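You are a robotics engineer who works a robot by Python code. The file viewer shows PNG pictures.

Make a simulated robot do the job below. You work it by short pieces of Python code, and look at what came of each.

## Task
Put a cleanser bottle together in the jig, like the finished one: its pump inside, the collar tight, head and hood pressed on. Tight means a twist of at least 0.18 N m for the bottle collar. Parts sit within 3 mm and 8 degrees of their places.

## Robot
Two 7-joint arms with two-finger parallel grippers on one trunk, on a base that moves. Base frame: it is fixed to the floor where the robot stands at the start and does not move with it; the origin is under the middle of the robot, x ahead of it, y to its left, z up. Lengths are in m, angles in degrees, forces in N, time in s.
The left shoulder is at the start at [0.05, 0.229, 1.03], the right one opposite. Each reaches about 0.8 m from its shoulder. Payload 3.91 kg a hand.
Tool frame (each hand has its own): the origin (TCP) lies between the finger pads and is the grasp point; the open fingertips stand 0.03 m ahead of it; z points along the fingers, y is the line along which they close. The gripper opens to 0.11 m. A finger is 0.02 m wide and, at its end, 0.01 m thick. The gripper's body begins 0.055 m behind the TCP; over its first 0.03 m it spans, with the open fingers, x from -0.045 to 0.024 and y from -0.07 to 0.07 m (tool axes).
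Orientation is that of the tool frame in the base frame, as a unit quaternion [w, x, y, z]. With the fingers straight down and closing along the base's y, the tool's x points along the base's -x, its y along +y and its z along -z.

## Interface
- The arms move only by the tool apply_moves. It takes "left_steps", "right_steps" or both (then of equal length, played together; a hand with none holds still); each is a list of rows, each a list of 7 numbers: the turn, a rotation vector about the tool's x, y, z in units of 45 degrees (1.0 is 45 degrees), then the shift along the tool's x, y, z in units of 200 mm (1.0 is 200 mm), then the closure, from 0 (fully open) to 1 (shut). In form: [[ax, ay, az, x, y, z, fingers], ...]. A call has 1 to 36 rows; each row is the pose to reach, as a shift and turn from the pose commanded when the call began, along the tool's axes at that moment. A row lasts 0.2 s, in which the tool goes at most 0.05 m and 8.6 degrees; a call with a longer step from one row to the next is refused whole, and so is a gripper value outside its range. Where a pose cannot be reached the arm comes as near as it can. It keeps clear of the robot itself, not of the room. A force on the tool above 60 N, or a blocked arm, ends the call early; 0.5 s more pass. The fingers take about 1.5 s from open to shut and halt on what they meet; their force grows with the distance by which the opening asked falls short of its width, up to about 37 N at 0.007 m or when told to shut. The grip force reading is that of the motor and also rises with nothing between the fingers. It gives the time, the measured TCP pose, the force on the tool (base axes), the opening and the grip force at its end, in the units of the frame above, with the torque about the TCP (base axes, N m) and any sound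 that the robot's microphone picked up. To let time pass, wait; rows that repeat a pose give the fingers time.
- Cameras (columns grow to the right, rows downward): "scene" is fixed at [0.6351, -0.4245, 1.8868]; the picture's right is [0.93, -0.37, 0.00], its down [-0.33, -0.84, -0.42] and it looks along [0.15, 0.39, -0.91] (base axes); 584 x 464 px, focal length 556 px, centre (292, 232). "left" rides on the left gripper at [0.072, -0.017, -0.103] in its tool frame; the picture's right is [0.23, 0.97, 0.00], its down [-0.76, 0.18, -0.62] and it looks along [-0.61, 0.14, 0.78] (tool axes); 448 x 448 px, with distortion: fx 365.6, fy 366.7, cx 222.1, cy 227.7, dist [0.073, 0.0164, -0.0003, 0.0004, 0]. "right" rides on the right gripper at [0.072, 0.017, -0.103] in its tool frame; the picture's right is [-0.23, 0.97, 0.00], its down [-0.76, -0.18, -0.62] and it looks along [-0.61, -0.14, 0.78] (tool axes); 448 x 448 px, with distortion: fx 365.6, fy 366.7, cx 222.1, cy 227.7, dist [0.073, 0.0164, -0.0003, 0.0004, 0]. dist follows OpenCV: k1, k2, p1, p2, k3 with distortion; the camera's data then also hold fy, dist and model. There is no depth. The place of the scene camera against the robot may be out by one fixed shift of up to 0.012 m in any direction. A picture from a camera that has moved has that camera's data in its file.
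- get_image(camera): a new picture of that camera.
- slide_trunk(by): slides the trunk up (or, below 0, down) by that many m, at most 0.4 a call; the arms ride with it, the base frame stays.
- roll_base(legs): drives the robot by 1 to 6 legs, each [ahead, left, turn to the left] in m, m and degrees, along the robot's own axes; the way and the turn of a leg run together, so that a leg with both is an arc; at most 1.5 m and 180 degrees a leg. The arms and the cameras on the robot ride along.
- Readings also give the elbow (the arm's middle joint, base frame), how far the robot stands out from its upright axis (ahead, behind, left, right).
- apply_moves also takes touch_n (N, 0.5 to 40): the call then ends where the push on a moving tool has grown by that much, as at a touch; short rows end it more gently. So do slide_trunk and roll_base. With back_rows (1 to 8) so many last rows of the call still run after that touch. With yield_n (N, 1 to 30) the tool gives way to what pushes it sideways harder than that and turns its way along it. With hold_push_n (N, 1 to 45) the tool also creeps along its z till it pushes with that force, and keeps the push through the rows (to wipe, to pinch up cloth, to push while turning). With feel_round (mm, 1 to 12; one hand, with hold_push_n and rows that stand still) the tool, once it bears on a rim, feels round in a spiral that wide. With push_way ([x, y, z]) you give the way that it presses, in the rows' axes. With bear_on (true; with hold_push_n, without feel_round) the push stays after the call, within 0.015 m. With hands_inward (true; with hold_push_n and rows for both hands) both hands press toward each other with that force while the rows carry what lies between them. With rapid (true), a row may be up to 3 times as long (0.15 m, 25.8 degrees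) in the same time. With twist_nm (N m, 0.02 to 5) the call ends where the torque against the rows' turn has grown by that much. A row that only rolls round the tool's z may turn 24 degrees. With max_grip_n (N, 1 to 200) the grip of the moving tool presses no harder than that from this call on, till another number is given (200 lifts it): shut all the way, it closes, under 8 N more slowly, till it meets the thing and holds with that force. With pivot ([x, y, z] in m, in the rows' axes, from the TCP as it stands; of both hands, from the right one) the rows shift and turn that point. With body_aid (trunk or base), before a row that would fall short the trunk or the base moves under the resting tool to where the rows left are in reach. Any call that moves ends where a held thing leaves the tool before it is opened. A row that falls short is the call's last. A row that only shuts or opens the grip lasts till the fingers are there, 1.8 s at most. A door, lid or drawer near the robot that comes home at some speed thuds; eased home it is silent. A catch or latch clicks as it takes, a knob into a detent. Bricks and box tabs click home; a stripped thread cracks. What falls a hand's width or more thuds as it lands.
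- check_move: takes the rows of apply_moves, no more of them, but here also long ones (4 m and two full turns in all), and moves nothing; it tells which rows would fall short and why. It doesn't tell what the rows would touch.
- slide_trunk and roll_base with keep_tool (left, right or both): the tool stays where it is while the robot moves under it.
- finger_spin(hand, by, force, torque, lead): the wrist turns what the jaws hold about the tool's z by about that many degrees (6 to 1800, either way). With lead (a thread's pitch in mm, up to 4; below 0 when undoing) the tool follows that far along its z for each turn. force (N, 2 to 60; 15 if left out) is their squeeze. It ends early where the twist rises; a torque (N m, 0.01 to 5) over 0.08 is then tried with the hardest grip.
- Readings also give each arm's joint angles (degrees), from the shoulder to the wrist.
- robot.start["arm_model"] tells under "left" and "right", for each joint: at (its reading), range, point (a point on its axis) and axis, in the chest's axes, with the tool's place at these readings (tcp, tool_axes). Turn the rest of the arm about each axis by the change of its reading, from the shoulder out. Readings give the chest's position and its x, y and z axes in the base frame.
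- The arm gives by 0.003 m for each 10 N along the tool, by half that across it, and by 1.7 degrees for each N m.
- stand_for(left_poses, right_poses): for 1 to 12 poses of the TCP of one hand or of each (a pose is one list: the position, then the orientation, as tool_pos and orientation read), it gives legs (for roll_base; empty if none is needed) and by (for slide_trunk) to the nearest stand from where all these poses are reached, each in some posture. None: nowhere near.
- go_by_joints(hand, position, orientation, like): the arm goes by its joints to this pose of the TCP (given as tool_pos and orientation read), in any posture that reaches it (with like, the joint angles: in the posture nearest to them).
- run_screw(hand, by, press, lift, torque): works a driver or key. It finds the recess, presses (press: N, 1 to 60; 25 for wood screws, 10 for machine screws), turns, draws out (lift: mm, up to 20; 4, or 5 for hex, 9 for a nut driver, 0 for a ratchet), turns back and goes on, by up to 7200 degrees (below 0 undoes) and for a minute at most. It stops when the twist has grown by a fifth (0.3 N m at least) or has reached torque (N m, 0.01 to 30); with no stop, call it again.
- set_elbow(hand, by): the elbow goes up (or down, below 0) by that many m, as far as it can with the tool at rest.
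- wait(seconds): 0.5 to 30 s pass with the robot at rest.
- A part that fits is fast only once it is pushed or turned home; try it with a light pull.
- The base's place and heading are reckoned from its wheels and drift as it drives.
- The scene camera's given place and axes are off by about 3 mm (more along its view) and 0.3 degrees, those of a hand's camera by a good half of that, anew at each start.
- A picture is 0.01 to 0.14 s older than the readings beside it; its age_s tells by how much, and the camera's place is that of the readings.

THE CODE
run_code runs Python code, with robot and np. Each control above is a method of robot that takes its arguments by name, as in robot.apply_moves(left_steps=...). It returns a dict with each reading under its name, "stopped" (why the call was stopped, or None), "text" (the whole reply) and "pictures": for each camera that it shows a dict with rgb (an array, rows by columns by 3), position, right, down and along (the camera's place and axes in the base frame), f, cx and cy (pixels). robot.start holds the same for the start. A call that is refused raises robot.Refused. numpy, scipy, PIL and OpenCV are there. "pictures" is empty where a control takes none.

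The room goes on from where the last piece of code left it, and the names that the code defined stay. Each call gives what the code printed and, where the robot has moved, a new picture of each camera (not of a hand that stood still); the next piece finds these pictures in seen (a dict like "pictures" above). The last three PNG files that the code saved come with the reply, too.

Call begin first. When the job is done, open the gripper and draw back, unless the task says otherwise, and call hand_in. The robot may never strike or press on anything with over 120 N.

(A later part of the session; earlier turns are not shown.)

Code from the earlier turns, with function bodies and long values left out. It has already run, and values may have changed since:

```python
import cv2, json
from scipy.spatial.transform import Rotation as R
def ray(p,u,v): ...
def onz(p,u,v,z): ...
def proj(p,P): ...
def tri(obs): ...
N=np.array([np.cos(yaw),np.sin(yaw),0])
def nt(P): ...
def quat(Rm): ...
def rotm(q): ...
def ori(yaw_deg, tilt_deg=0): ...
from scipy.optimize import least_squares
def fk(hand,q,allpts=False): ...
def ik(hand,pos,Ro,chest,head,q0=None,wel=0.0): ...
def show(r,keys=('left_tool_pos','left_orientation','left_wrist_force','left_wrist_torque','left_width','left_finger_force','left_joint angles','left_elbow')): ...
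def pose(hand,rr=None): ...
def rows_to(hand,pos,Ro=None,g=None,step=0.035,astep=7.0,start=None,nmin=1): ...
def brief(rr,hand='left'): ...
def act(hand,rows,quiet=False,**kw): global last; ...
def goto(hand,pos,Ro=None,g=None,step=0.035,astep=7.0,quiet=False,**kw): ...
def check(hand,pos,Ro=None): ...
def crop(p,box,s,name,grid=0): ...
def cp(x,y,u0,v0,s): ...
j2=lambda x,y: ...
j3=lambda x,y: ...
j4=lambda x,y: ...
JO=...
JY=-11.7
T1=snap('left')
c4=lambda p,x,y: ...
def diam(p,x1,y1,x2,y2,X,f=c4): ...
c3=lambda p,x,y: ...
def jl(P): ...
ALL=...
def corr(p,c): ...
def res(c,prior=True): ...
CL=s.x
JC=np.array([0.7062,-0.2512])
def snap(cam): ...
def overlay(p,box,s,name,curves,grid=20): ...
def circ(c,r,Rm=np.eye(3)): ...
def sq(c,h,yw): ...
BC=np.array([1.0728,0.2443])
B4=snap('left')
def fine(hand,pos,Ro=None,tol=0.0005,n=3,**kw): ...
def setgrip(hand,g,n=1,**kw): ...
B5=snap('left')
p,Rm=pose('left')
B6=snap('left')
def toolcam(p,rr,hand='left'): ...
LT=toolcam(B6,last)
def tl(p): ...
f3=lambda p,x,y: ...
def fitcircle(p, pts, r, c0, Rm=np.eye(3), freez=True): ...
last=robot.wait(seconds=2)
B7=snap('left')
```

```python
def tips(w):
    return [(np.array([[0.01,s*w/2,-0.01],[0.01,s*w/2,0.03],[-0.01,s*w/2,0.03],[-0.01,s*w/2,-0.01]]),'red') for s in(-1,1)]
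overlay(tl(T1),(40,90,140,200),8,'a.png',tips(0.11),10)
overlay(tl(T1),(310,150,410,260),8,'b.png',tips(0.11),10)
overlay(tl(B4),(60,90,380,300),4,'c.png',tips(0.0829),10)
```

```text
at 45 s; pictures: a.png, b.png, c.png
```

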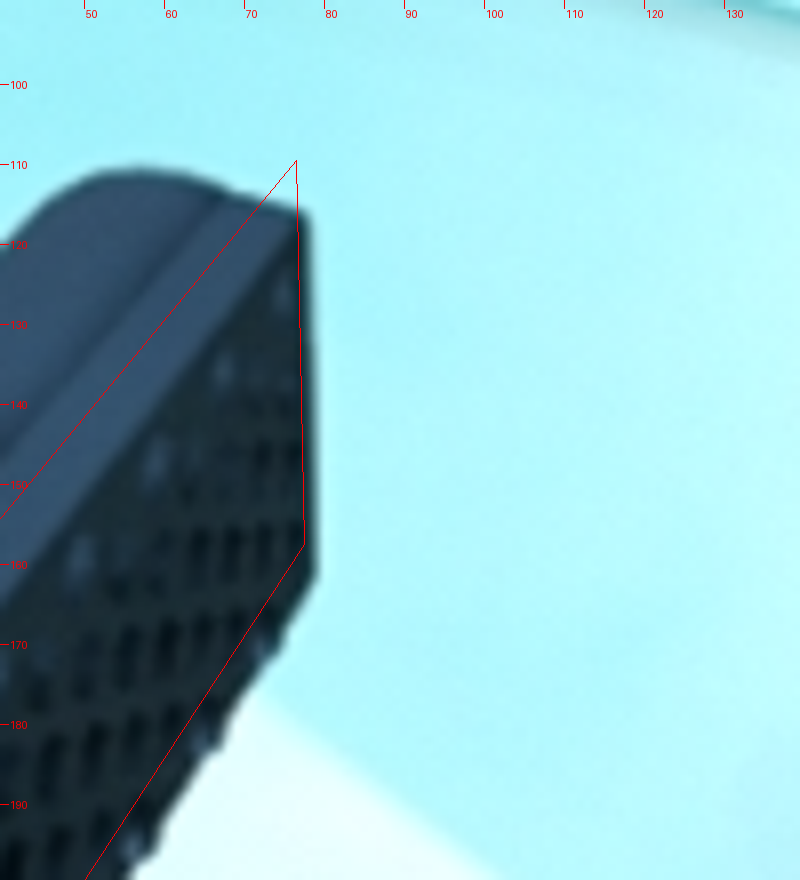

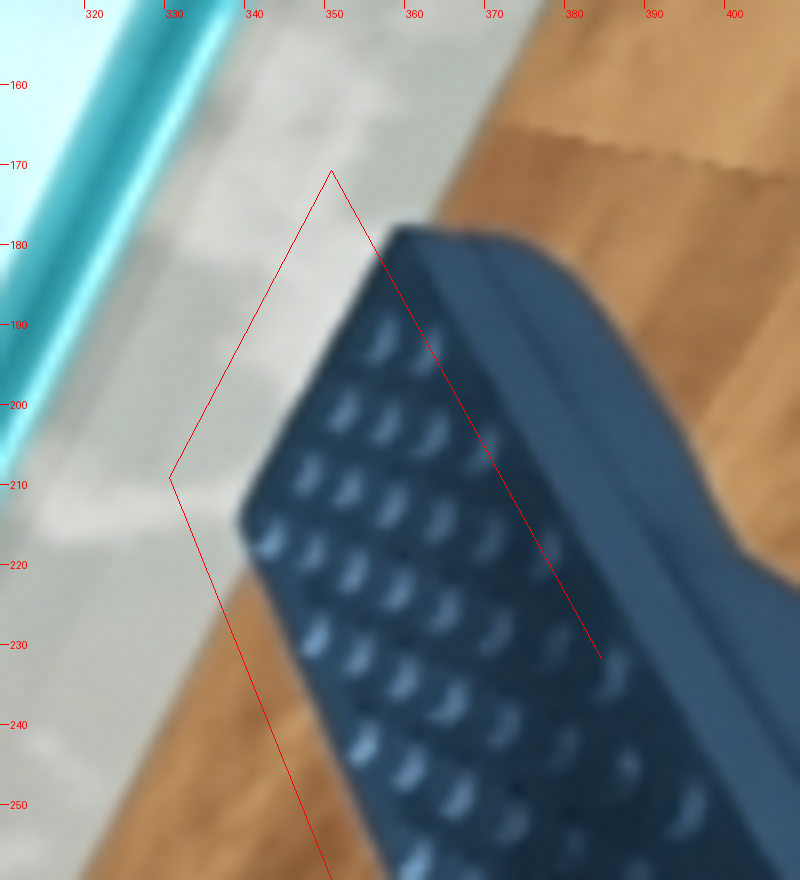

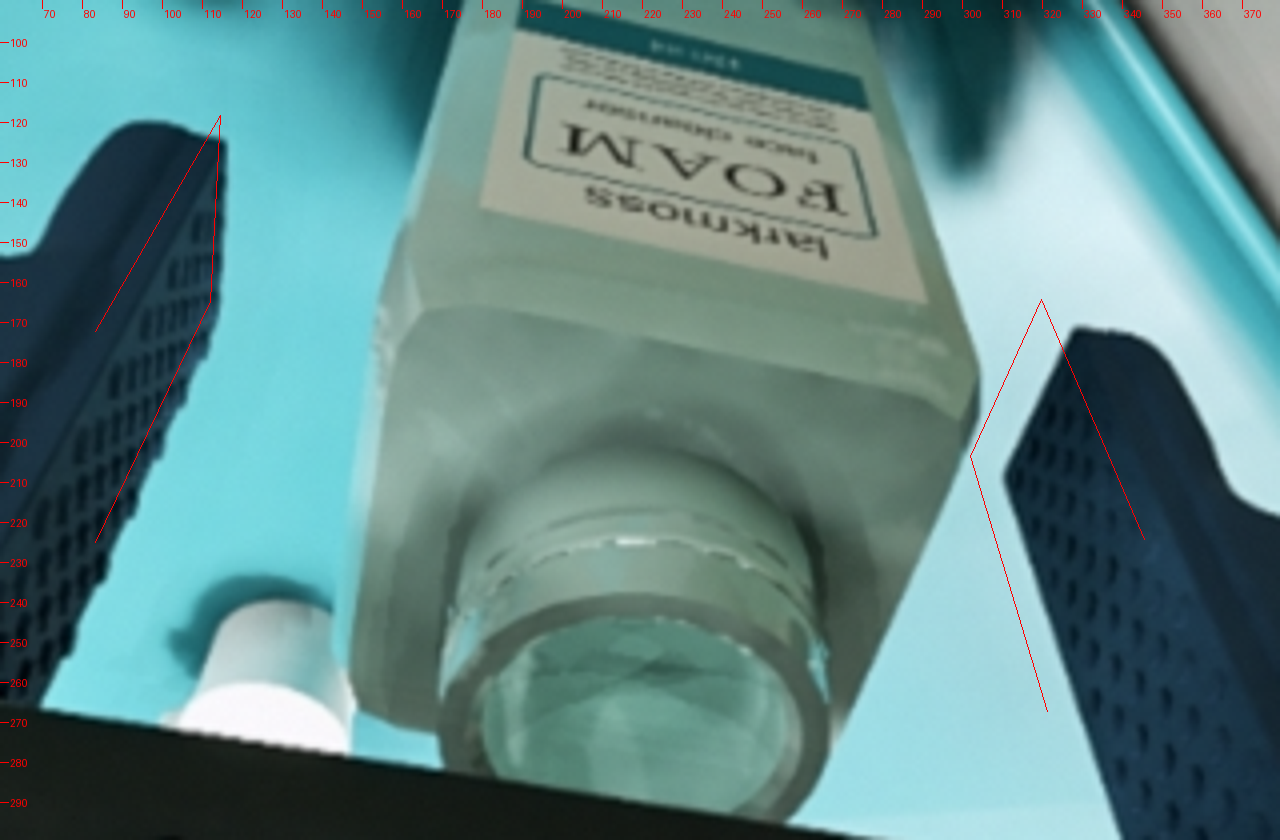

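```python
LT0=toolcam(robot.get_image(camera='left')['pictures']['left'],last)
print({k:LT0[k] for k in('position','right','down','along')})
FT=[((0.01,-0.055),cp(309,213,40,90,8)),((-0.01,-0.055),cp(318,578,40,90,8)),((0.01,0.055),cp(398,227,310,150,8)),((-0.01,0.055),cp(238,518,310,150,8)),
((0.01,-0.04145),cp(227,142,60,90,4)),((0.01,0.04145),cp(1076,327,60,90,4)),((-0.01,0.04145),cp(1004,478,60,90,4))]
def res2(x,w=1.0):
    c=x[:6];q=corr(LT0,c);out=[]
    for (a,b),uv in FT: out+=list((proj(q,[a*(1+x[7]*100),b,0.03+x[6]])[0]-uv)*2)
    return np.r_[res(c)*w,out,x[6]/0.001,x[7]/0.001]
s=least_squares(res2,np.zeros(8),x_scale=1e-3,loss='soft_l1');print(s.x[:3],np.degrees(s.x[3:6]),s.x[6:],np.sqrt(np.mean(res(s.x[:6],False)**2)),s.fun[-16:])
C2=s.x[:6];q=corr(LT0,C2);print({k:q[k] for k in('position','right','down','along')})
print('B6',fitcircle(q,[f3(0,*a)[1:] for a in[(354,675),(488,578),(617,682),(485,776)]],0.0135,[0,0,-0.03]))
XX={k:tri([(corr(p,C2),u,v) for p,u,v in o]) for k,o in ALL.items()}
for k in XX:print(k,XX[k])
print(np.mean([XX[k][0] for k in list(JO)[:8]],0))
```

```text
{'position': array([ 0.0725, -0.0154, -0.1049]), 'right': array([ 0.2263,  0.9741, -0.0027]), 'down': array([-0.7629,  0.1756, -0.6221]), 'along': array([-0.6055,  0.1428,  0.7829])}
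[-0.0042 -0.0016  0.0039] [ 0.1478  1.0457 -0.0823] [-0.002  -0.0007] 0.8931705086521381 [-2.2357 -0.6588 -3.6271  0.2953 -0.2485  0.2571 -0.6503  0.1364  0.6098
 -0.0528 -1.6054  0.3903 -1.6921 -0.8003 -1.9595 -0.7036]
{'position': array([ 0.0704, -0.0192, -0.1008]), 'right': array([ 0.2384,  0.9711, -0.0161]), 'down': array([-0.7642,  0.1774, -0.6201]), 'along': array([-0.5993,  0.1601,  0.7844])}
B6 (array([-0.0021, -0.0002, -0.0159]), np.float64(3.143823899627585e-05))
-N-T (array([ 0.6679, -0.2626,  0.8505]), [0.0007, 0.0008, 0.0007])
-N+T (array([ 0.6747, -0.2284,  0.8505]), [0.0008, 0.0008, 0.0008])
-T-N (array([ 0.6816, -0.283 ,  0.8504]), [0.0008, 0.0005, 0.0007])
-T+N (array([ 0.716 , -0.2895,  0.8512]), [0.0003, 0.0003])
+T-N (array([ 0.6954, -0.2148,  0.85  ]), [0.0009, 0.0008, 0.0008])
+T+N (array([ 0.7294, -0.2211,  0.8513]), [0.0005, 0.0005])
+N-T (array([ 0.7359, -0.2759,  0.8514]), [0.0004, 0.0004])
+N+T (array([ 0.743 , -0.2413,  0.8515]), [0.0005, 0.0005])
plate-N-T (array([ 0.6422, -0.2986,  0.8224]), [0.0006, 0.0007, 0.0008])
plate+N+T (array([ 0.7692, -0.2045,  0.8241]), [0.0001, 0.0001])
plate+N-T (array([ 0.747 , -0.3194,  0.8227]), [0.0003, 0.0003])
plate-N+T (array([ 0.6657, -0.1842,  0.8209]), [0.0007, 0.0007])
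foot-N+T (array([ 0.6748, -0.2283,  0.824 ]), [0.0007, 0.0007, 0.0007])
neck (array([1.0715, 0.2444, 0.9094]), [0.0011, 0.0012, 0.0007, 0.0016])
head (array([1.0773, 0.1386, 0.8222]), [0.001, 0.0017, 0.0009, 0.0012, 0.0016])
lab1 (array([1.0479, 0.2591, 0.8359]), [0.0014, 0.0007, 0.0013])
lab2 (array([1.0791, 0.2717, 0.8345]), [0.0006, 0.0002, 0.0008])
stem (array([1.1552, 0.1033, 0.9406]), [0.0008, 0.0008])
l1 (array([ 1.0925, -0.0627,  0.8412]), [0.0, 0.0])
l2 (array([ 1.1007, -0.0307,  0.84  ]), [0.0003, 0.0003])
l3 (array([ 1.0997, -0.0302,  0.8861]), [0.0002, 0.0002])
nz (array([ 1.1029, -0.0491,  0.9523]), [0.0002, 0.0002])
temple (array([ 1.3068, -0.1996,  0.8291]), [0.0009, 0.0014, 0.0019])
cheek (array([ 1.3238, -0.1292,  0.827 ]), [0.0012, 0.0012])
chin (array([ 1.3707, -0.2124,  0.8288]), [0.0009, 0.0013, 0.0019])
[ 0.7055 -0.2521  0.8509]
at 45 s; pictures: none, as the robot has not moved
```

```python
# mean camera-in-tool pose from several readings
sam=[]
for i in range(6):
    rr=robot.get_image(camera='left');pp=rr['pictures']['left']
    if 'left_tool_pos' in rr: last=rr
    q=toolcam(pp,last);sam.append(np.r_[q['position'],q['right'],q['down'],q['along']])
print(np.array(sam));print(rr['text'])
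```

```text
[[ 0.0725 -0.0154 -0.1049  0.2263  0.9741 -0.0027 -0.7629  0.1756 -0.6221
  -0.6055  0.1428  0.7829]
 [ 0.0725 -0.0154 -0.1049  0.2263  0.9741 -0.0027 -0.7629  0.1756 -0.6221
  -0.6055  0.1428  0.7829]
 [ 0.0725 -0.0154 -0.1049  0.2263  0.9741 -0.0027 -0.7629  0.1756 -0.6221
  -0.6055  0.1428  0.7829]
 [ 0.0725 -0.0154 -0.1049  0.2263  0.9741 -0.0027 -0.7629  0.1756 -0.6221
  -0.6055  0.1428  0.7829]
 [ 0.0725 -0.0154 -0.1049  0.2263  0.9741 -0.0027 -0.7629  0.1756 -0.6221
  -0.6055  0.1428  0.7829]
 [ 0.0725 -0.0154 -0.1049  0.2263  0.9741 -0.0027 -0.7629  0.1756 -0.6221
  -0.6055  0.1428  0.7829]]
taken
at 45 s; pictures: none, as the robot has not moved
```

```python
def diffimg(a,b,box=(170,60,290,280)):
    u0,v0,u1,v1=box
    A=cv2.cvtColor(a['rgb'],cv2.COLOR_RGB2GRAY).astype(np.float32);B=cv2.cvtColor(b['rgb'],cv2.COLOR_RGB2GRAY).astype(np.float32)
    t=A[v0:v1,u0:u1];m=cv2.matchTemplate(B,t,cv2.TM_CCOEFF_NORMED);_,mx,_,loc=cv2.minMaxLoc(m);return round(mx,3),loc[0]-u0,loc[1]-v0
box=(190,85,285,150)
p,Rm=pose('left')
setgrip('left',1.0,n=2);print(diffimg(B7,snap('left'),box))
goto('left',p+[0,0,0.004]);print(diffimg(B7,snap('left'),box))
goto('left',p+[0,0,-0.004]);print(diffimg(B7,snap('left'),box))
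goto('left',p+[0,0,0.012],step=0.01);print(diffimg(B7,snap('left'),box))
print(last['pictures'].keys())
```

```text
[45.9] stop=None pos=[1.0726 0.2449 0.9091] z=[ 0.0033 -0.0022 -1.    ] yaw=-68.0 F=[-0.9, -0.1, 0.2] T=[-0.01, -0.03, -0.01] w=0.0456 gf=22.3 q=[88.3, 116.6, -105.8, 58.9, 99.7, -75.4, -49.6] el=[0.7872, 0.3189, 1.1706]
    ["left joints allow a turn about the tool's z of: [120.0, -220.0]"]
(0.999, 0, 0)
[46.4] stop=None pos=[1.0733 0.246  0.9145] z=[ 0.0033 -0.0022 -1.    ] yaw=-68.0 F=[0.1, 0.9, -1.0] T=[0.01, 0.01, 0.0] w=0.0456 gf=21.9 q=[87.9, 116.8, -104.8, 59.1, 99.5, -76.0, -49.5] el=[0.7927, 0.3185, 1.1717]
    ["left joints allow a turn about the tool's z of: [120.0, -220.0]"]
(0.999, 0, 0)
[47.1] stop=None pos=[1.0725 0.2438 0.9038] z=[ 0.0033 -0.0022 -1.    ] yaw=-68.0 F=[-0.8, 0.6, -0.6] T=[0.0, 0.01, -0.02] w=0.0456 gf=21.6 q=[88.7, 116.4, -106.9, 58.9, 100.0, -74.7, -49.4] el=[0.7907, 0.3159, 1.1711]
    ["left joints allow a turn about the tool's z of: [120.0, -220.0]"]
(0.998, 0, 0)
[47.9] stop=None pos=[1.0729 0.2459 0.9216] z=[ 0.0033 -0.0022 -1.    ] yaw=-68.0 F=[0.0, -0.5, -0.3] T=[0.0, 0.03, -0.01] w=0.0456 gf=21.6 q=[86.9, 117.3, -102.9, 59.9, 99.2, -77.0, -49.2] el=[0.7879, 0.3216, 1.1758]
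    ["left joints allow a turn about the tool's z of: [120.0, -220.0]"]
(0.995, 0, 0)
dict_keys([])
at 48 s; pictures: scene, left
```

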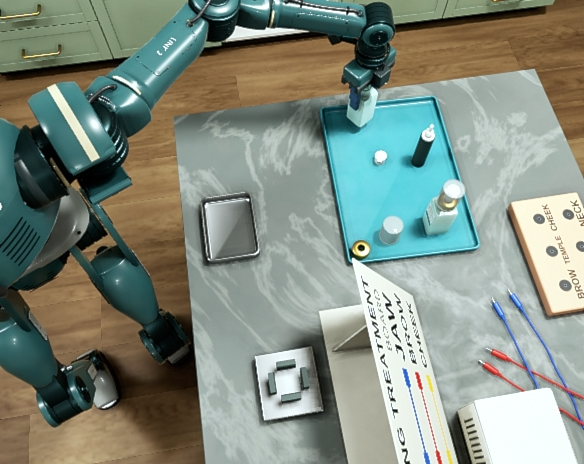

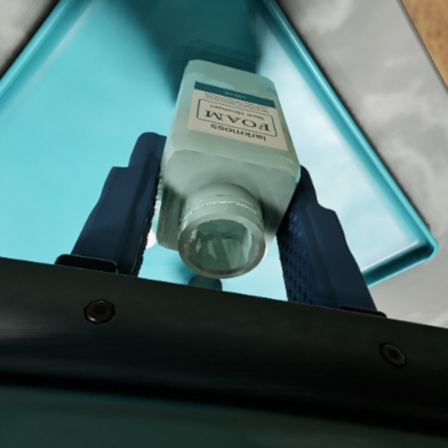

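```python
def move(hand,d,rot=None,g=None,step=0.01,astep=7,quiet=False,**kw):
    p,Rm=pose(hand)
    Ro=Rm if rot is None else R.from_rotvec(np.radians(rot)).as_matrix()@Rm
    return goto(hand,p+np.array(d),Ro,g,step,astep,quiet,**kw)
goto('left',[1.07,0.244,0.99],ori(-68),step=0.025)
goto('left',[0.80,0.08,0.99],ori(-45),step=0.03);print(diffimg(B7,snap('left'),box))
goto('left',[0.735,-0.10,0.98],ori(-25),step=0.03)
Rj=ori(JY)
off=np.array([-0.0007,0.0025,0])
tj=np.array([*JC,0.0])-Rj@off
goto('left',[tj[0],tj[1],0.962],Rj,step=0.025)
A1=snap('left');print(diffimg(B7,A1,box))
def jigcurves(c=None):
    c=JC if c is None else c
    out=[];Rz=R.from_euler('z',JY,degrees=True).as_matrix()
    for k in range(4):
        Rk=Rz@R.from_euler('z',90*k,degrees=True).as_matrix()
        out.append((np.array([[0.0352,0.0176,0.854],[0.0352,-0.0176,0.854],[0.0265,-0.0176,0.854],[0.0265,0.0176,0.854],[0.0352,0.0176,0.854]])@Rk.T+[c[0],c[1],0],'red'))
    return out
p,Rm=pose('left')
bot=[(sq([0,0,0.086],0.023,0)+off)@Rm.T+p]
overlay(A1,(120,0,340,200),5,'a.png',jigcurves()+[(bot[0],'blue')],10)
```

```text
[49.0] stop=None pos=[1.0707 0.2416 0.9906] z=[-0.0061  0.0017 -1.    ] yaw=-68.0 F=[-0.1, 0.1, -1.1] T=[0.0, 0.02, -0.02] w=0.0456 gf=21.6 q=[83.3, 118.9, -88.5, 61.8, 94.8, -88.0, -47.7] el=[0.7805, 0.3307, 1.194]
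    ["left joints allow a turn about the tool's z of: [120.0, -220.0]"]
[51.6] stop=None pos=[0.7981 0.0816 0.989 ] z=[ 0.0048 -0.0041 -1.    ] yaw=-44.9 F=[-0.3, 0.1, 0.0] T=[-0.02, 0.0, -0.03] w=0.0456 gf=21.8 q=[80.0, 131.9, -84.1, 135.8, 93.4, -83.9, 36.6] el=[0.7344, 0.3745, 1.2077]
    ["left joints allow a turn about the tool's z of: [200.0, -130.0]"]
(0.901, 0, 0)
[53.4] stop=None pos=[ 0.7361 -0.1013  0.9783] z=[-0.0026  0.0067 -1.    ] yaw=-24.8 F=[-0.2, 0.4, -0.4] T=[-0.03, 0.01, -0.02] w=0.0456 gf=21.7 q=[77.3, 88.7, -78.0, 126.2, 89.6, -89.9, 90.1] el=[0.8428, 0.1766, 1.1698]
    ["left joints allow a turn about the tool's z of: [260.0, -80.0]"]
[55.2] stop=None pos=[ 0.703  -0.2515  0.9613] z=[-0.0004 -0.004  -1.    ] yaw=-12.3 F=[-0.3, 0.4, -0.9] T=[-0.01, 0.01, 0.0] w=0.0456 gf=20.9 q=[77.6, 59.0, -78.1, 99.9, 83.8, -92.0, 105.3] el=[0.8238, 0.0239, 1.1417]
    ["left joints allow a turn about the tool's z of: [270.0, -60.0]"]
(0.895, 0, 0)
at 55 s; pictures: scene, left, a.png
```

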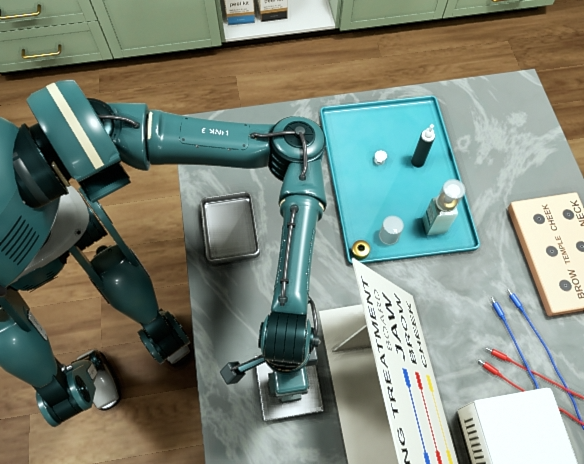

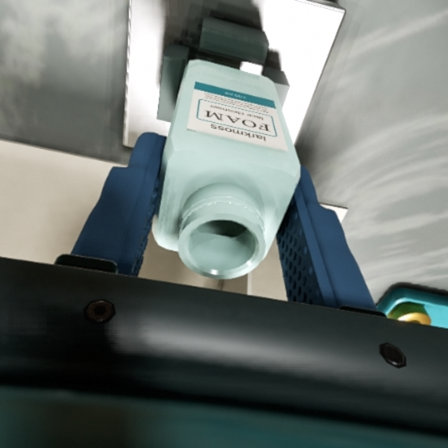

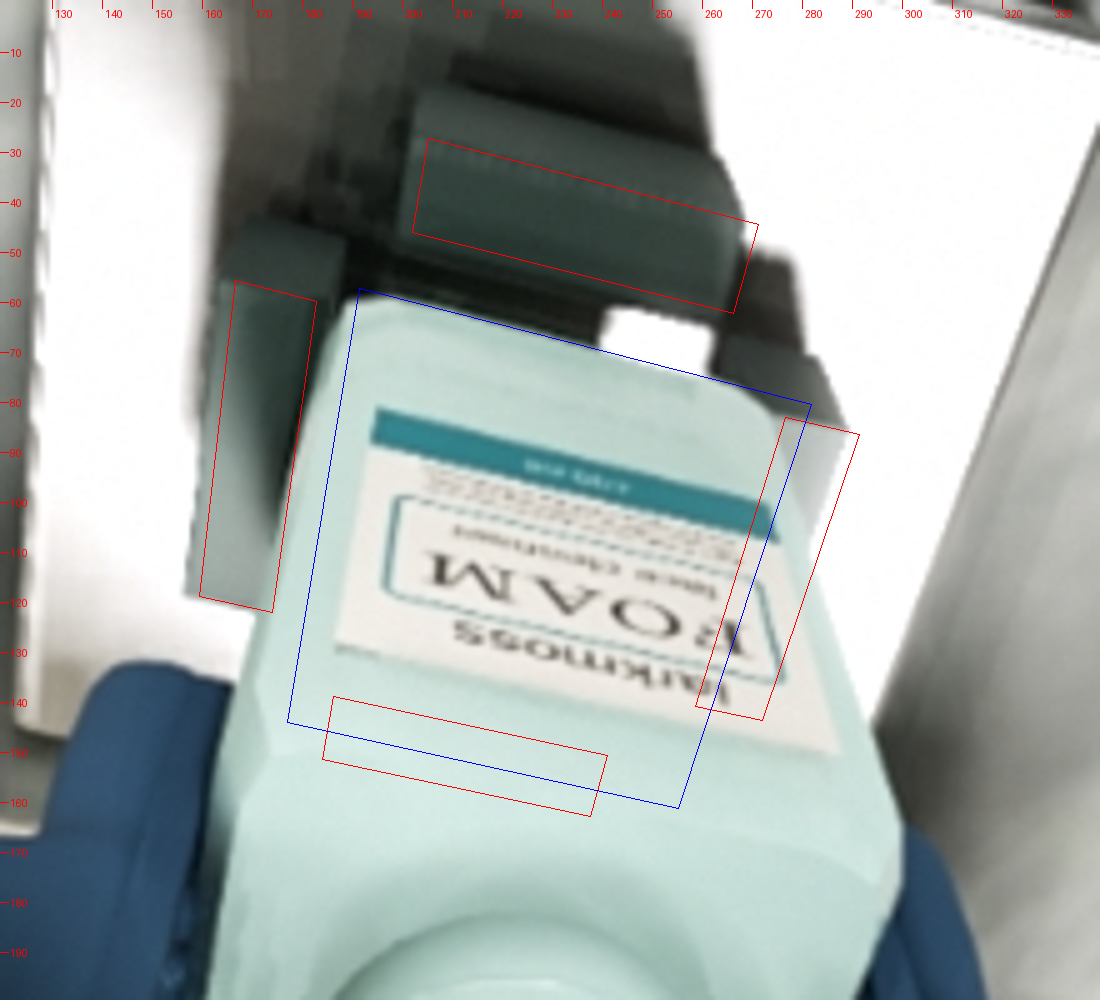

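```python
f5=lambda x,y:cp(x,y,120,0,5)
lab=[f5(376,407),f5(771,501),f5(838,753),f5(333,648)]
def fitlabel(cam,lab):
    # bottle frame: x out of label, z down the bottle; origin at label centre
    def f(x):
        Rb=R.from_rotvec(x[3:6]).as_matrix();h=x[6]
        Pm=np.array([[0,-0.0167,h],[0,0.0167,h],[0,0.0167,-h],[0,-0.0167,-h]])@Rb.T+x[:3]
        return np.r_[(proj(cam,Pm)-np.array(lab)).ravel(),(h-0.0231)/0.0005,x[3:6]/0.03]
    s=least_squares(f,[0.023,0,0.03,0,0,0,0.023],x_scale=1e-3);return s.x,s.fun
for name,cam in(('CL',corr(LT0,CL)),('C2',corr(LT0,C2)),('raw',LT0)):
    x,fu=fitlabel(cam,lab);print(name,x[:3],np.degrees(x[3:6]),x[6],np.abs(fu).max())
    # foot front edge
    print('  foot',[ (lambda o,d:o+d*(0.086-o[2])/d[2])(*ray(cam,*f5(*a))) for a in[(385,296),(735,385)]])
    p,Rm=pose('left');zj=p[2]-0.854
    print('  jig',[ (lambda o,d:o+d*(zj-o[2])/d[2])(*ray(cam,*f5(*a))) for a in[(412,135),(746,222),(220,278),(184,594),(848,432)]])
```

```text
CL [0.024  0.0021 0.0279] [-0.2867  0.3725 -0.7064] 0.022991910741621636 0.4862348569820938
  foot [array([ 0.0232, -0.0156,  0.086 ]), array([0.0233, 0.0197, 0.086 ])]
  jig [array([ 0.0329, -0.0158,  0.1073]), array([0.0332, 0.0196, 0.1073]), array([ 0.0153, -0.0331,  0.1073]), array([-0.0197, -0.0329,  0.1073]), array([0.0159, 0.0374, 0.1073])]
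C2 [ 0.0228 -0.0001  0.0317] [-1.0636  0.6648 -1.053 ] 0.022992517170525632 0.6187804218777724
  foot [array([ 0.0233, -0.017 ,  0.086 ]), array([0.0235, 0.0177, 0.086 ])]
  jig [array([ 0.0327, -0.0169,  0.1073]), array([0.0332, 0.018 , 0.1073]), array([ 0.0154, -0.0337,  0.1073]), array([-0.0188, -0.0332,  0.1073]), array([0.0163, 0.0356, 0.1073])]
raw [0.024  0.0015 0.0276] [-0.4151  0.3733 -0.4431] 0.02299142727428337 0.4829829401018628
  foot [array([ 0.0232, -0.0161,  0.086 ]), array([0.0231, 0.0193, 0.086 ])]
  jig [array([ 0.0329, -0.0162,  0.1073]), array([0.033 , 0.0194, 0.1073]), array([ 0.0153, -0.0336,  0.1073]), array([-0.0197, -0.0336,  0.1073]), array([0.0156, 0.037 , 0.1073])]
at 55 s; pictures: none, as the robot has not moved
```

```python
move('left',0.0022*N+[0,0,-0.017],rot=[0,0,0.4])
A2=snap('left');LTC=corr(LT0,CL)
p,Rm=pose('left');zj=p[2]-0.854
def jigT(cx,cy,zj):
    out=[]
    for k in range(4):
        Rk=R.from_euler('z',90*k,degrees=True).as_matrix()
        out.append((np.array([[0.0352,0.0176,zj],[0.0352,-0.0176,zj],[0.0265,-0.0176,zj],[0.0265,0.0176,zj],[0.0352,0.0176,zj]])@Rk.T+[cx,cy,0],'red'))
    return out
overlay({**LTC,'rgb':A2['rgb']},(120,0,340,200),5,'a.png',jigT(0,0.0021,zj)+[(sq([0,0.0021,0.086],0.0232,0),'blue')],10)
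```

```text
[56.0] stop=None pos=[ 0.7054 -0.2536  0.9458] z=[ 0.0014 -0.0062 -1.    ] yaw=-11.7 F=[-0.4, 0.2, -0.8] T=[0.03, 0.0, 0.0] w=0.0456 gf=21.4 q=[75.9, 59.0, -78.7, 99.2, 82.5, -90.1, 105.3] el=[0.8224, 0.0253, 1.1381]
    ["left joints allow a turn about the tool's z of: [270.0, -60.0]"]
at 56 s; pictures: scene, left, a.png
```

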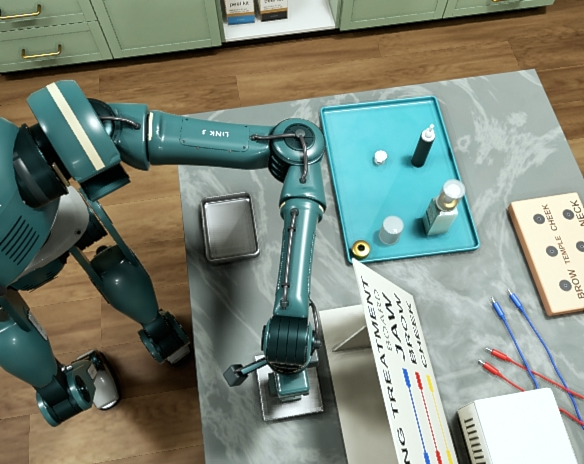

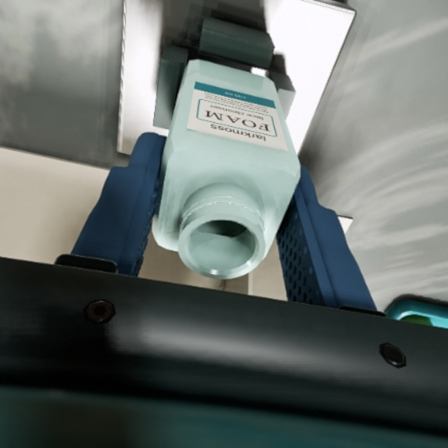

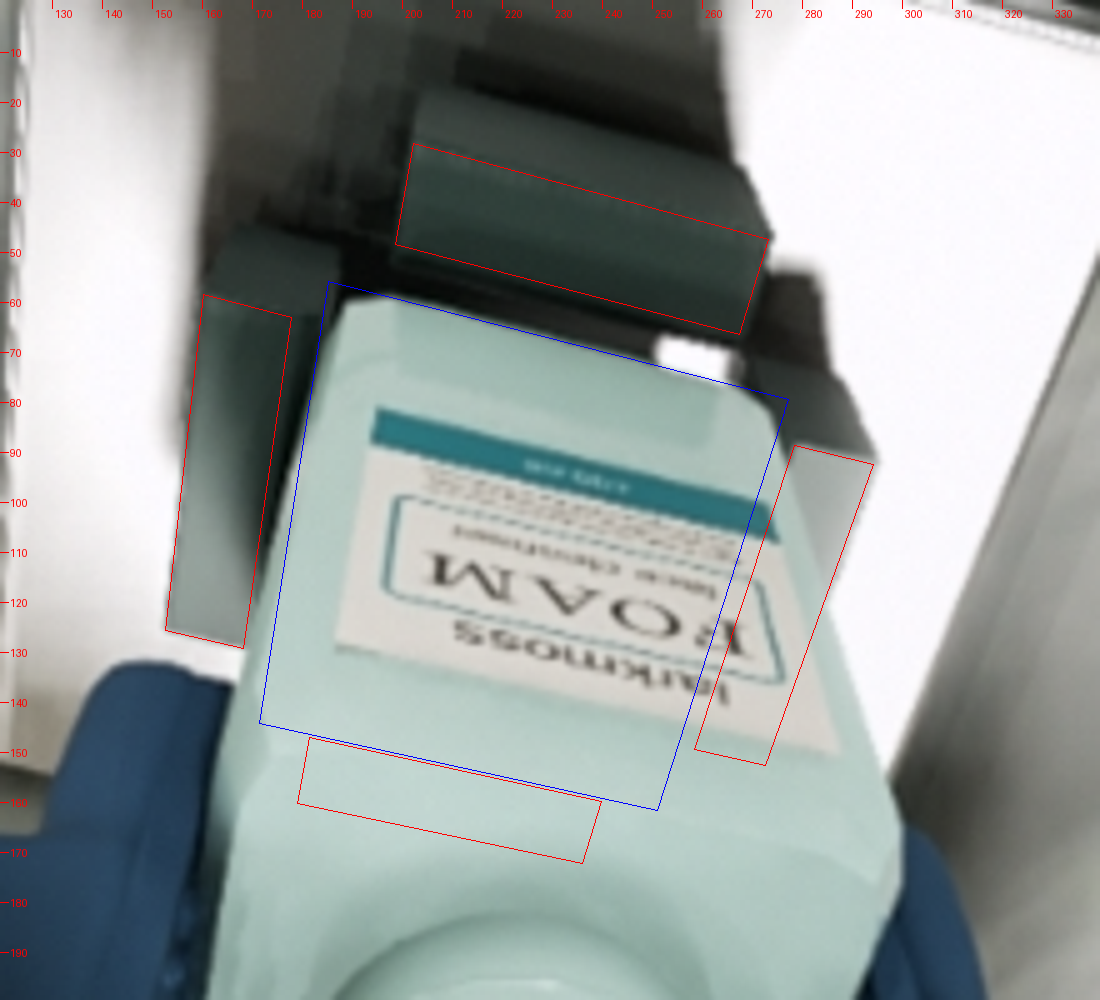

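```python
move('left',[0,0,-0.040],step=0.003,touch_n=4)
A3=snap('left');print(diffimg(B7,A3,box))
crop(A3,(120,0,340,200),5,'a.png',10)
```

```text
[59.2] stop=stopped in row 13 (left hand): the force on the tool changed by as much as was asked; the commanded pose now lies on the row's line, as far along as the tool got pos=[ 0.7056 -0.253   0.9144] z=[ 0.0014 -0.0062 -1.    ] yaw=-11.8 F=[-0.1, -0.1, 1.1] T=[-0.02, -0.03, 0.01] w=0.0456 gf=21.8 q=[75.2, 58.8, -82.8, 98.4, 81.4, -85.4, 105.2] el=[0.8223, 0.0221, 1.1282]
    ["left joints allow a turn about the tool's z of: [270.0, -70.0]", "stopped in row 13 (left hand): the force on the tool changed by as much as was asked; the commanded pose now lies on the row's line, as far along as the tool got"]
(0.647, 23, 6)
at 59 s; pictures: scene, left, a.png
```

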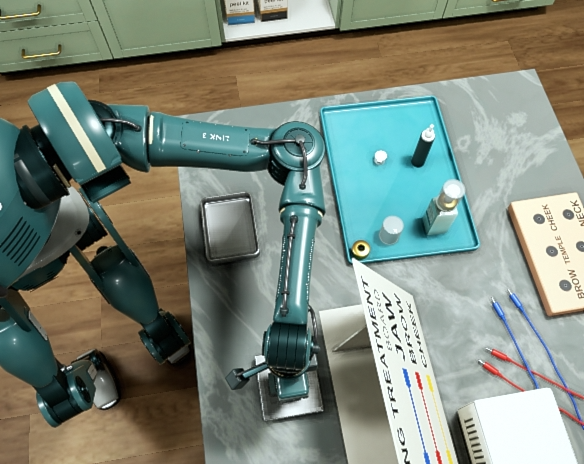

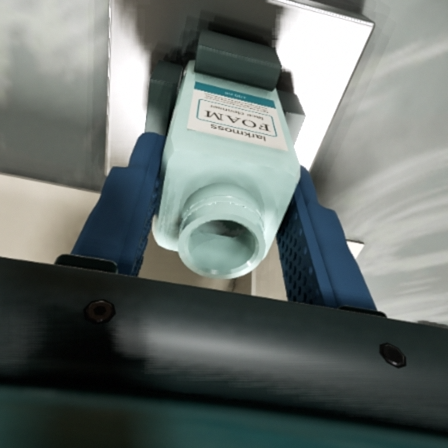

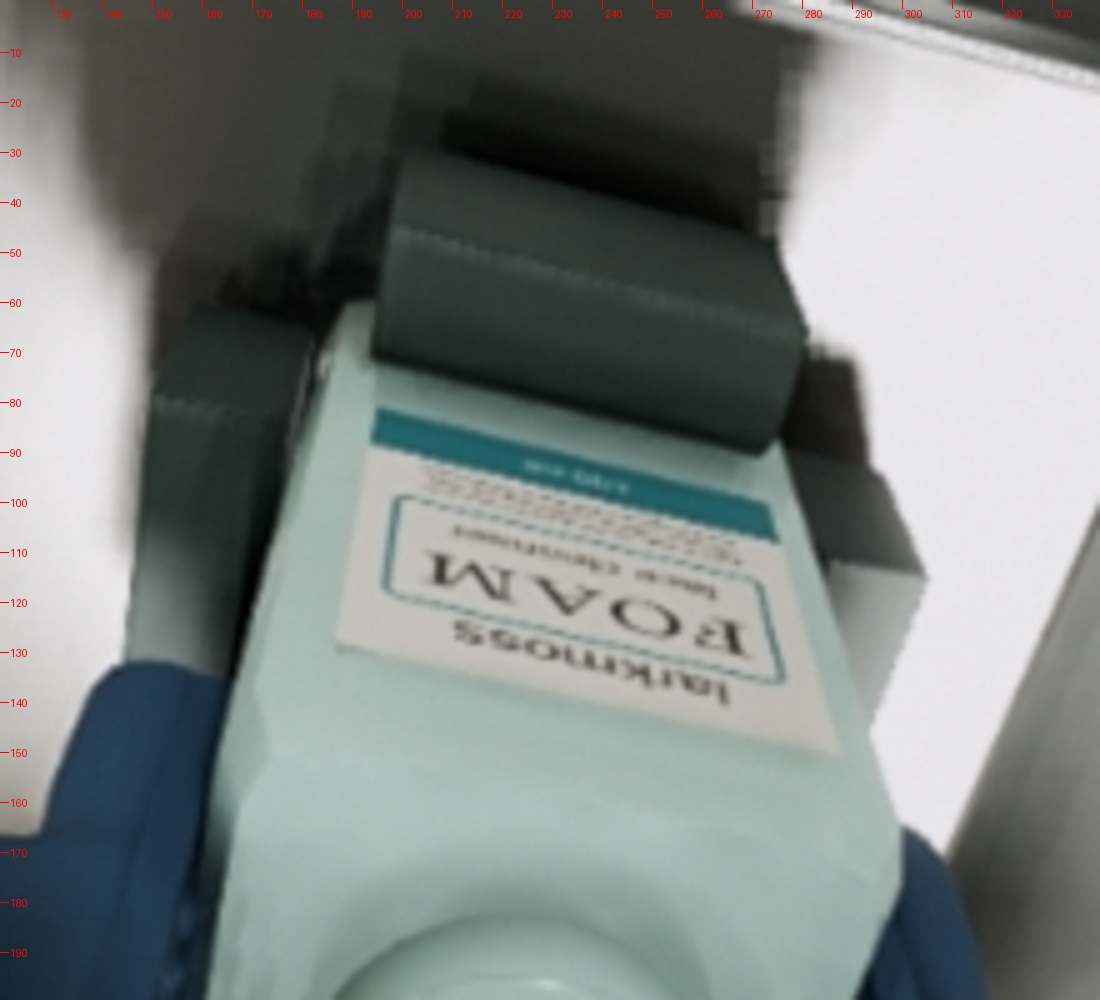

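```python
setgrip('left',0.35)
A4=snap('left')
move('left',[0,0,0.055],step=0.015)
A5=snap('left')
goto('left',[0.7062,-0.253,0.975],ori(-101.7))
A6=snap('left')
crop(A4,(140,100,320,300),5,'a.png',10);crop(A5,(140,60,320,260),5,'b.png',10);crop(A6,(140,60,320,260),5,'c.png',10)
```

```text
[59.9] stop=None pos=[ 0.7056 -0.2529  0.9144] z=[ 0.0014 -0.0062 -1.    ] yaw=-11.8 F=[0.0, -0.3, 0.1] T=[0.0, 0.0, -0.02] w=0.0714 gf=0.1 q=[75.2, 58.8, -82.8, 98.5, 81.4, -85.4, 105.2] el=[0.8223, 0.0221, 1.1282]
    ["left joints allow a turn about the tool's z of: [270.0, -70.0]"]
[61.2] stop=None pos=[ 0.7048 -0.2526  0.9692] z=[ 0.0014 -0.0062 -1.    ] yaw=-11.8 F=[-0.1, -0.3, -0.2] T=[-0.02, 0.03, 0.0] w=0.0714 gf=0.0 q=[79.9, 59.3, -79.3, 99.7, 85.0, -92.6, 105.6] el=[0.8242, 0.0269, 1.1426]
    ["left joints allow a turn about the tool's z of: [270.0, -60.0]"]
[64.1] stop=None pos=[ 0.7068 -0.253   0.9745] z=[-0.0025  0.0031 -1.    ] yaw=-101.4 F=[-0.2, 0.0, -0.3] T=[0.01, 0.01, -0.01] w=0.0714 gf=0.1 q=[79.5, 59.0, -78.3, 99.1, 85.3, -93.5, 15.3] el=[0.8261, 0.0236, 1.1471]
    ["left joints allow a turn about the tool's z of: [180.0, -150.0]"]
at 64 s; pictures: scene, left, a.png, b.png, c.png
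```

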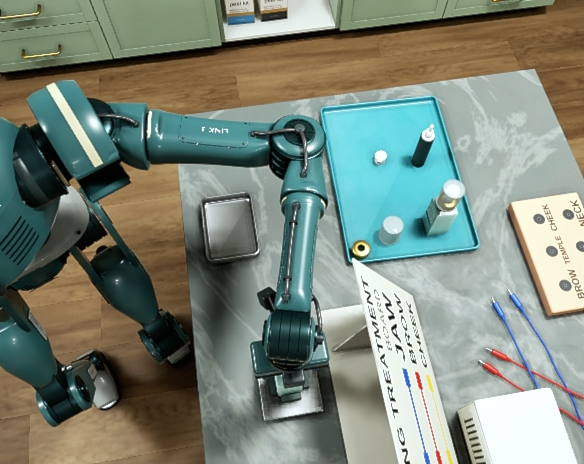

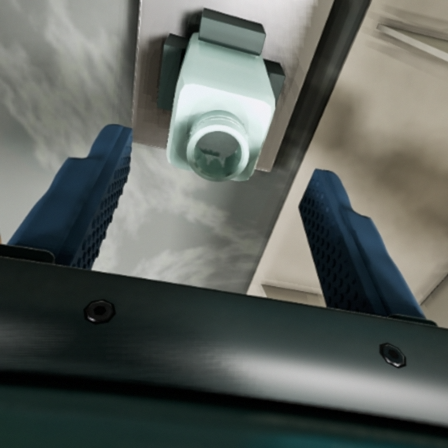

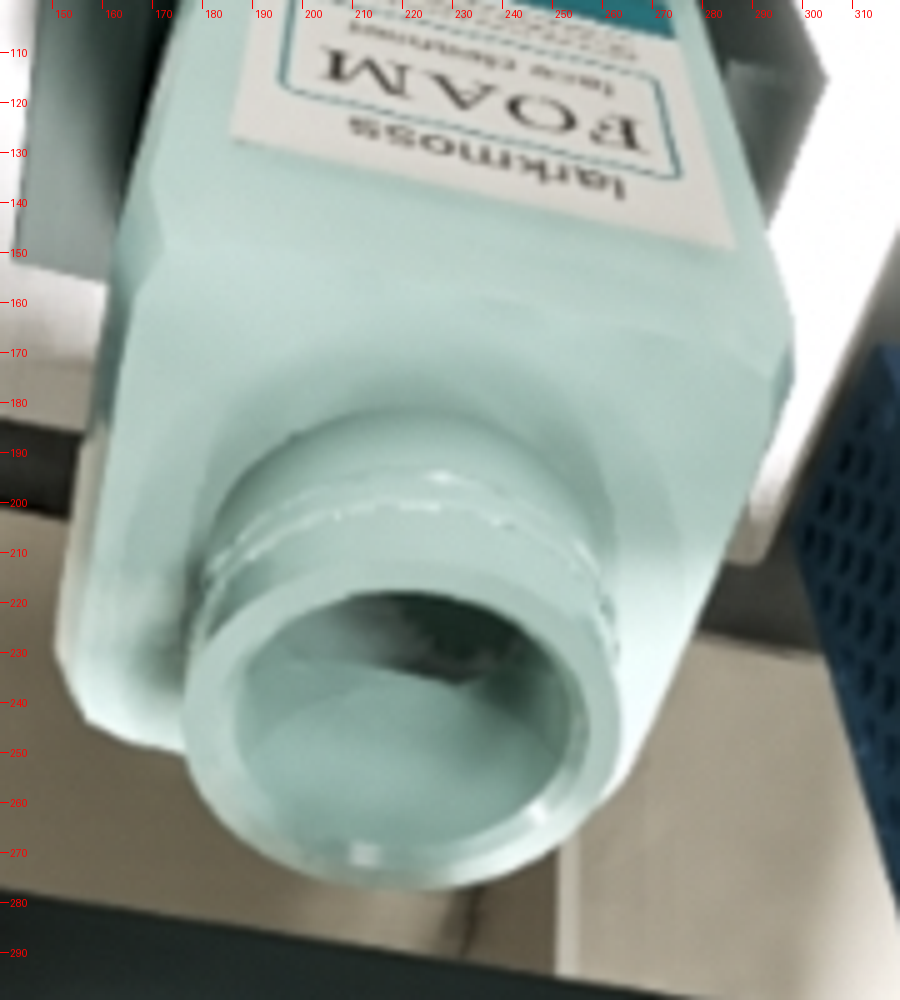

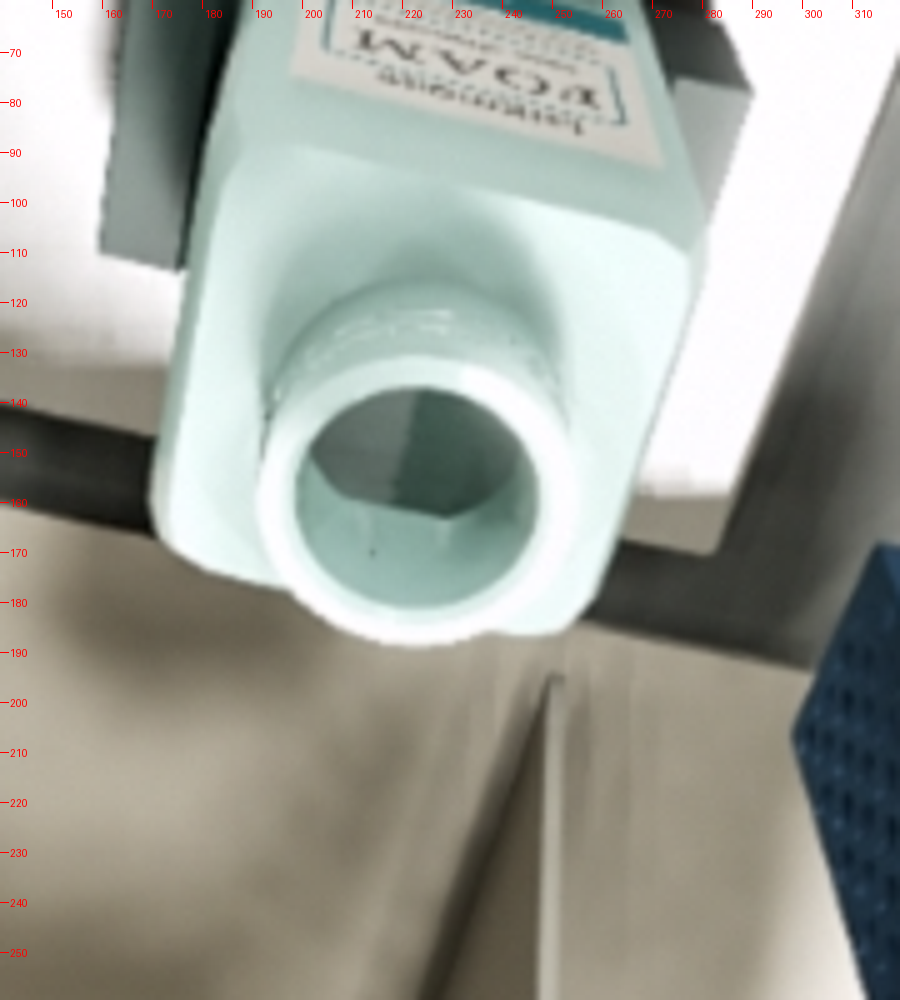

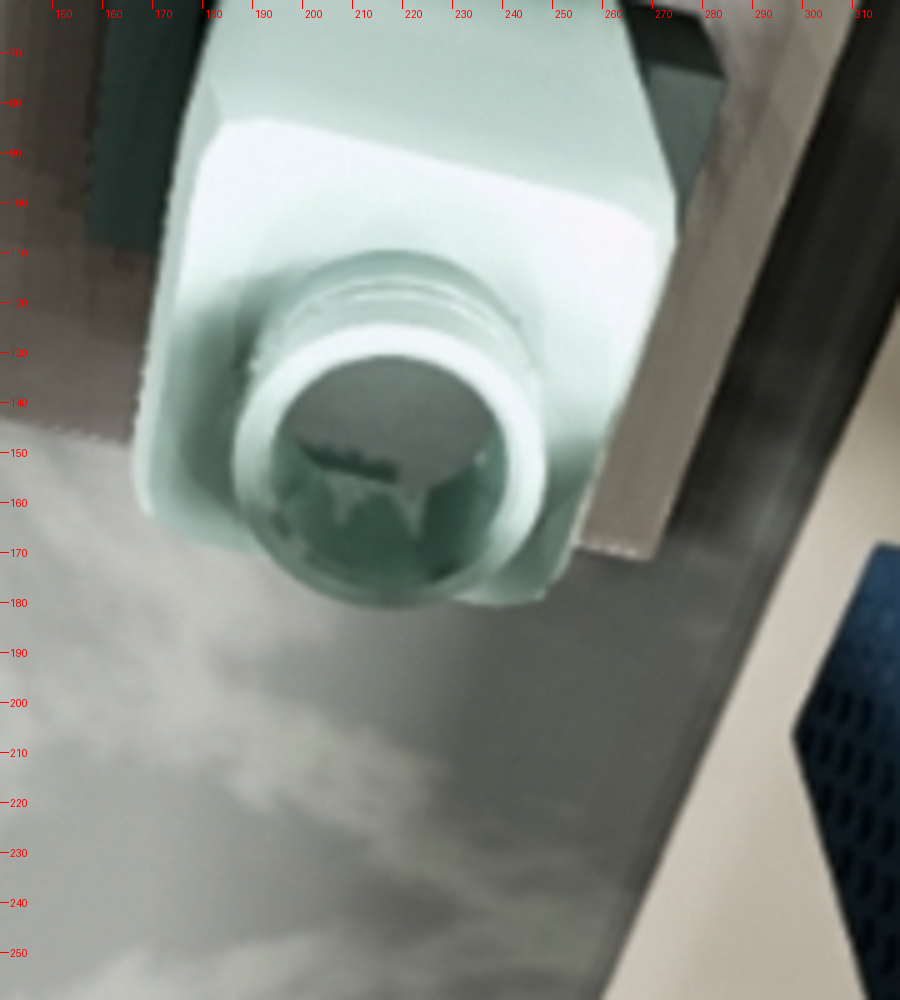

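```python
from scipy.ndimage import map_coordinates, gaussian_filter
def edgefit(p,c0,r0,Rm=np.eye(3),band=0.0018,sign=0,arc=None,fix='z',iters=3,chan=None,verbose=True):
    # refine a circle on image edges; fix='z': fits x,y,r ; fix='r': fits x,y,z
    g=p['rgb'].astype(float);g=g.mean(2) if chan is None else g@np.array(chan);g=gaussian_filter(g,0.6)
    c=np.array(c0,float);r=r0
    th=np.radians(np.arange(0,360,4) if arc is None else np.array(arc))
    for it in range(iters):
        pts=[];b=band/(1+0.5*it)
        for t in th:
            rs=np.linspace(r-b,r+b,41);Pw=c+np.outer(rs,Rm@[np.cos(t),np.sin(t),0]);uv=proj(p,Pw)
            v=map_coordinates(g,[uv[:,1],uv[:,0]],order=3,mode='nearest');d=np.gradient(v)
            d=np.abs(d) if sign==0 else d*sign;i=np.argmax(d)
            if 0<i<40 and d[i]>0.25:pts.append(uv[i])
        rays=[ray(p,*a) for a in pts];O=np.array([a[0] for a in rays]);D=np.array([a[1] for a in rays]);n=Rm[:,2]
        def f(x):
            cc,rr=(np.array([x[0],x[1],c[2]]),x[2]) if fix=='z' else (x,r)
            return (np.linalg.norm(O+D*(((cc-O)@n)/(D@n))[:,None]-cc,axis=1)-rr)*1000
        s=least_squares(f,[c[0],c[1],r] if fix=='z' else c,x_scale=1e-3,loss='cauchy',f_scale=0.15)
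        if fix=='z':c[:2]=s.x[:2];r=s.x[2]
        else:c=s.x
    if verbose:print('circle',c,round(r,5),'n',len(pts),'med',round(float(np.median(np.abs(s.fun))),3))
    return c,r
for A in(A4,A5,A6):
    edgefit(A,[0.7062,-0.2512,0.934],0.0106,sign=1,band=0.003)
```

```text
circle [ 0.7044 -0.2512  0.934 ] 0.01017 n 82 med 0.074
circle [ 0.7055 -0.2507  0.934 ] 0.01031 n 90 med 0.018
circle [ 0.705  -0.2523  0.934 ] 0.01098 n 87 med 0.207
at 64 s; pictures: none, as the robot has not moved
```

```python
goto('left',[0.715,-0.20,1.01],ori(-60),quiet=True)
goto('left',[0.74,-0.09,1.01],ori(-35),quiet=True)
goto('left',[0.81,0.08,1.02],ori(-20),quiet=True)
Rp=ori(JY,15)
PC=np.array([1.156,0.104])
goto('left',[1.10,0.114,1.02],Rp,g=0.55)
P1=snap('left')
check('left',[1.16,0.104,1.06],Rp)
check('left',[1.15,0.104,0.94],Rp)
goto('left',[1.146,0.104,0.985],Rp)
P2=snap('left')
cv=[(circ([*PC,0.9427],0.0034),'red'),(circ([*PC,0.925],0.008),'red'),(circ([*PC,0.911],0.0137),'red')]
overlay(P1,(160,80,290,240),6,'a.png',cv,10);overlay(P2,(160,80,290,240),6,'b.png',cv,10)
```

```text
[70.7] stop=None pos=[1.0998 0.115  1.0215] z=[ 0.2506 -0.0459 -0.967 ] yaw=-11.8 F=[-0.4, 0.4, -1.4] T=[0.0, 0.01, -0.03] w=0.0497 gf=0.0 q=[79.4, 111.7, -78.9, 72.0, 86.4, -79.4, 26.9] el=[0.8063, 0.2925, 1.1925]
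    ["left joints allow a turn about the tool's z of: [200.0, -140.0]"]
every row is in reach
every row is in reach
[71.6] stop=None pos=[1.1474 0.1037 0.9866] z=[ 0.2616 -0.0522 -0.9638] yaw=-11.5 F=[0.1, 0.7, -0.2] T=[0.0, -0.01, 0.01] w=0.0497 gf=0.0 q=[79.1, 101.8, -84.0, 54.4, 89.3, -73.0, 19.6] el=[0.8269, 0.2438, 1.181]
    ["left joints allow a turn about the tool's z of: [190.0, -150.0]"]
at 72 s; pictures: scene, left, a.png, b.png
```

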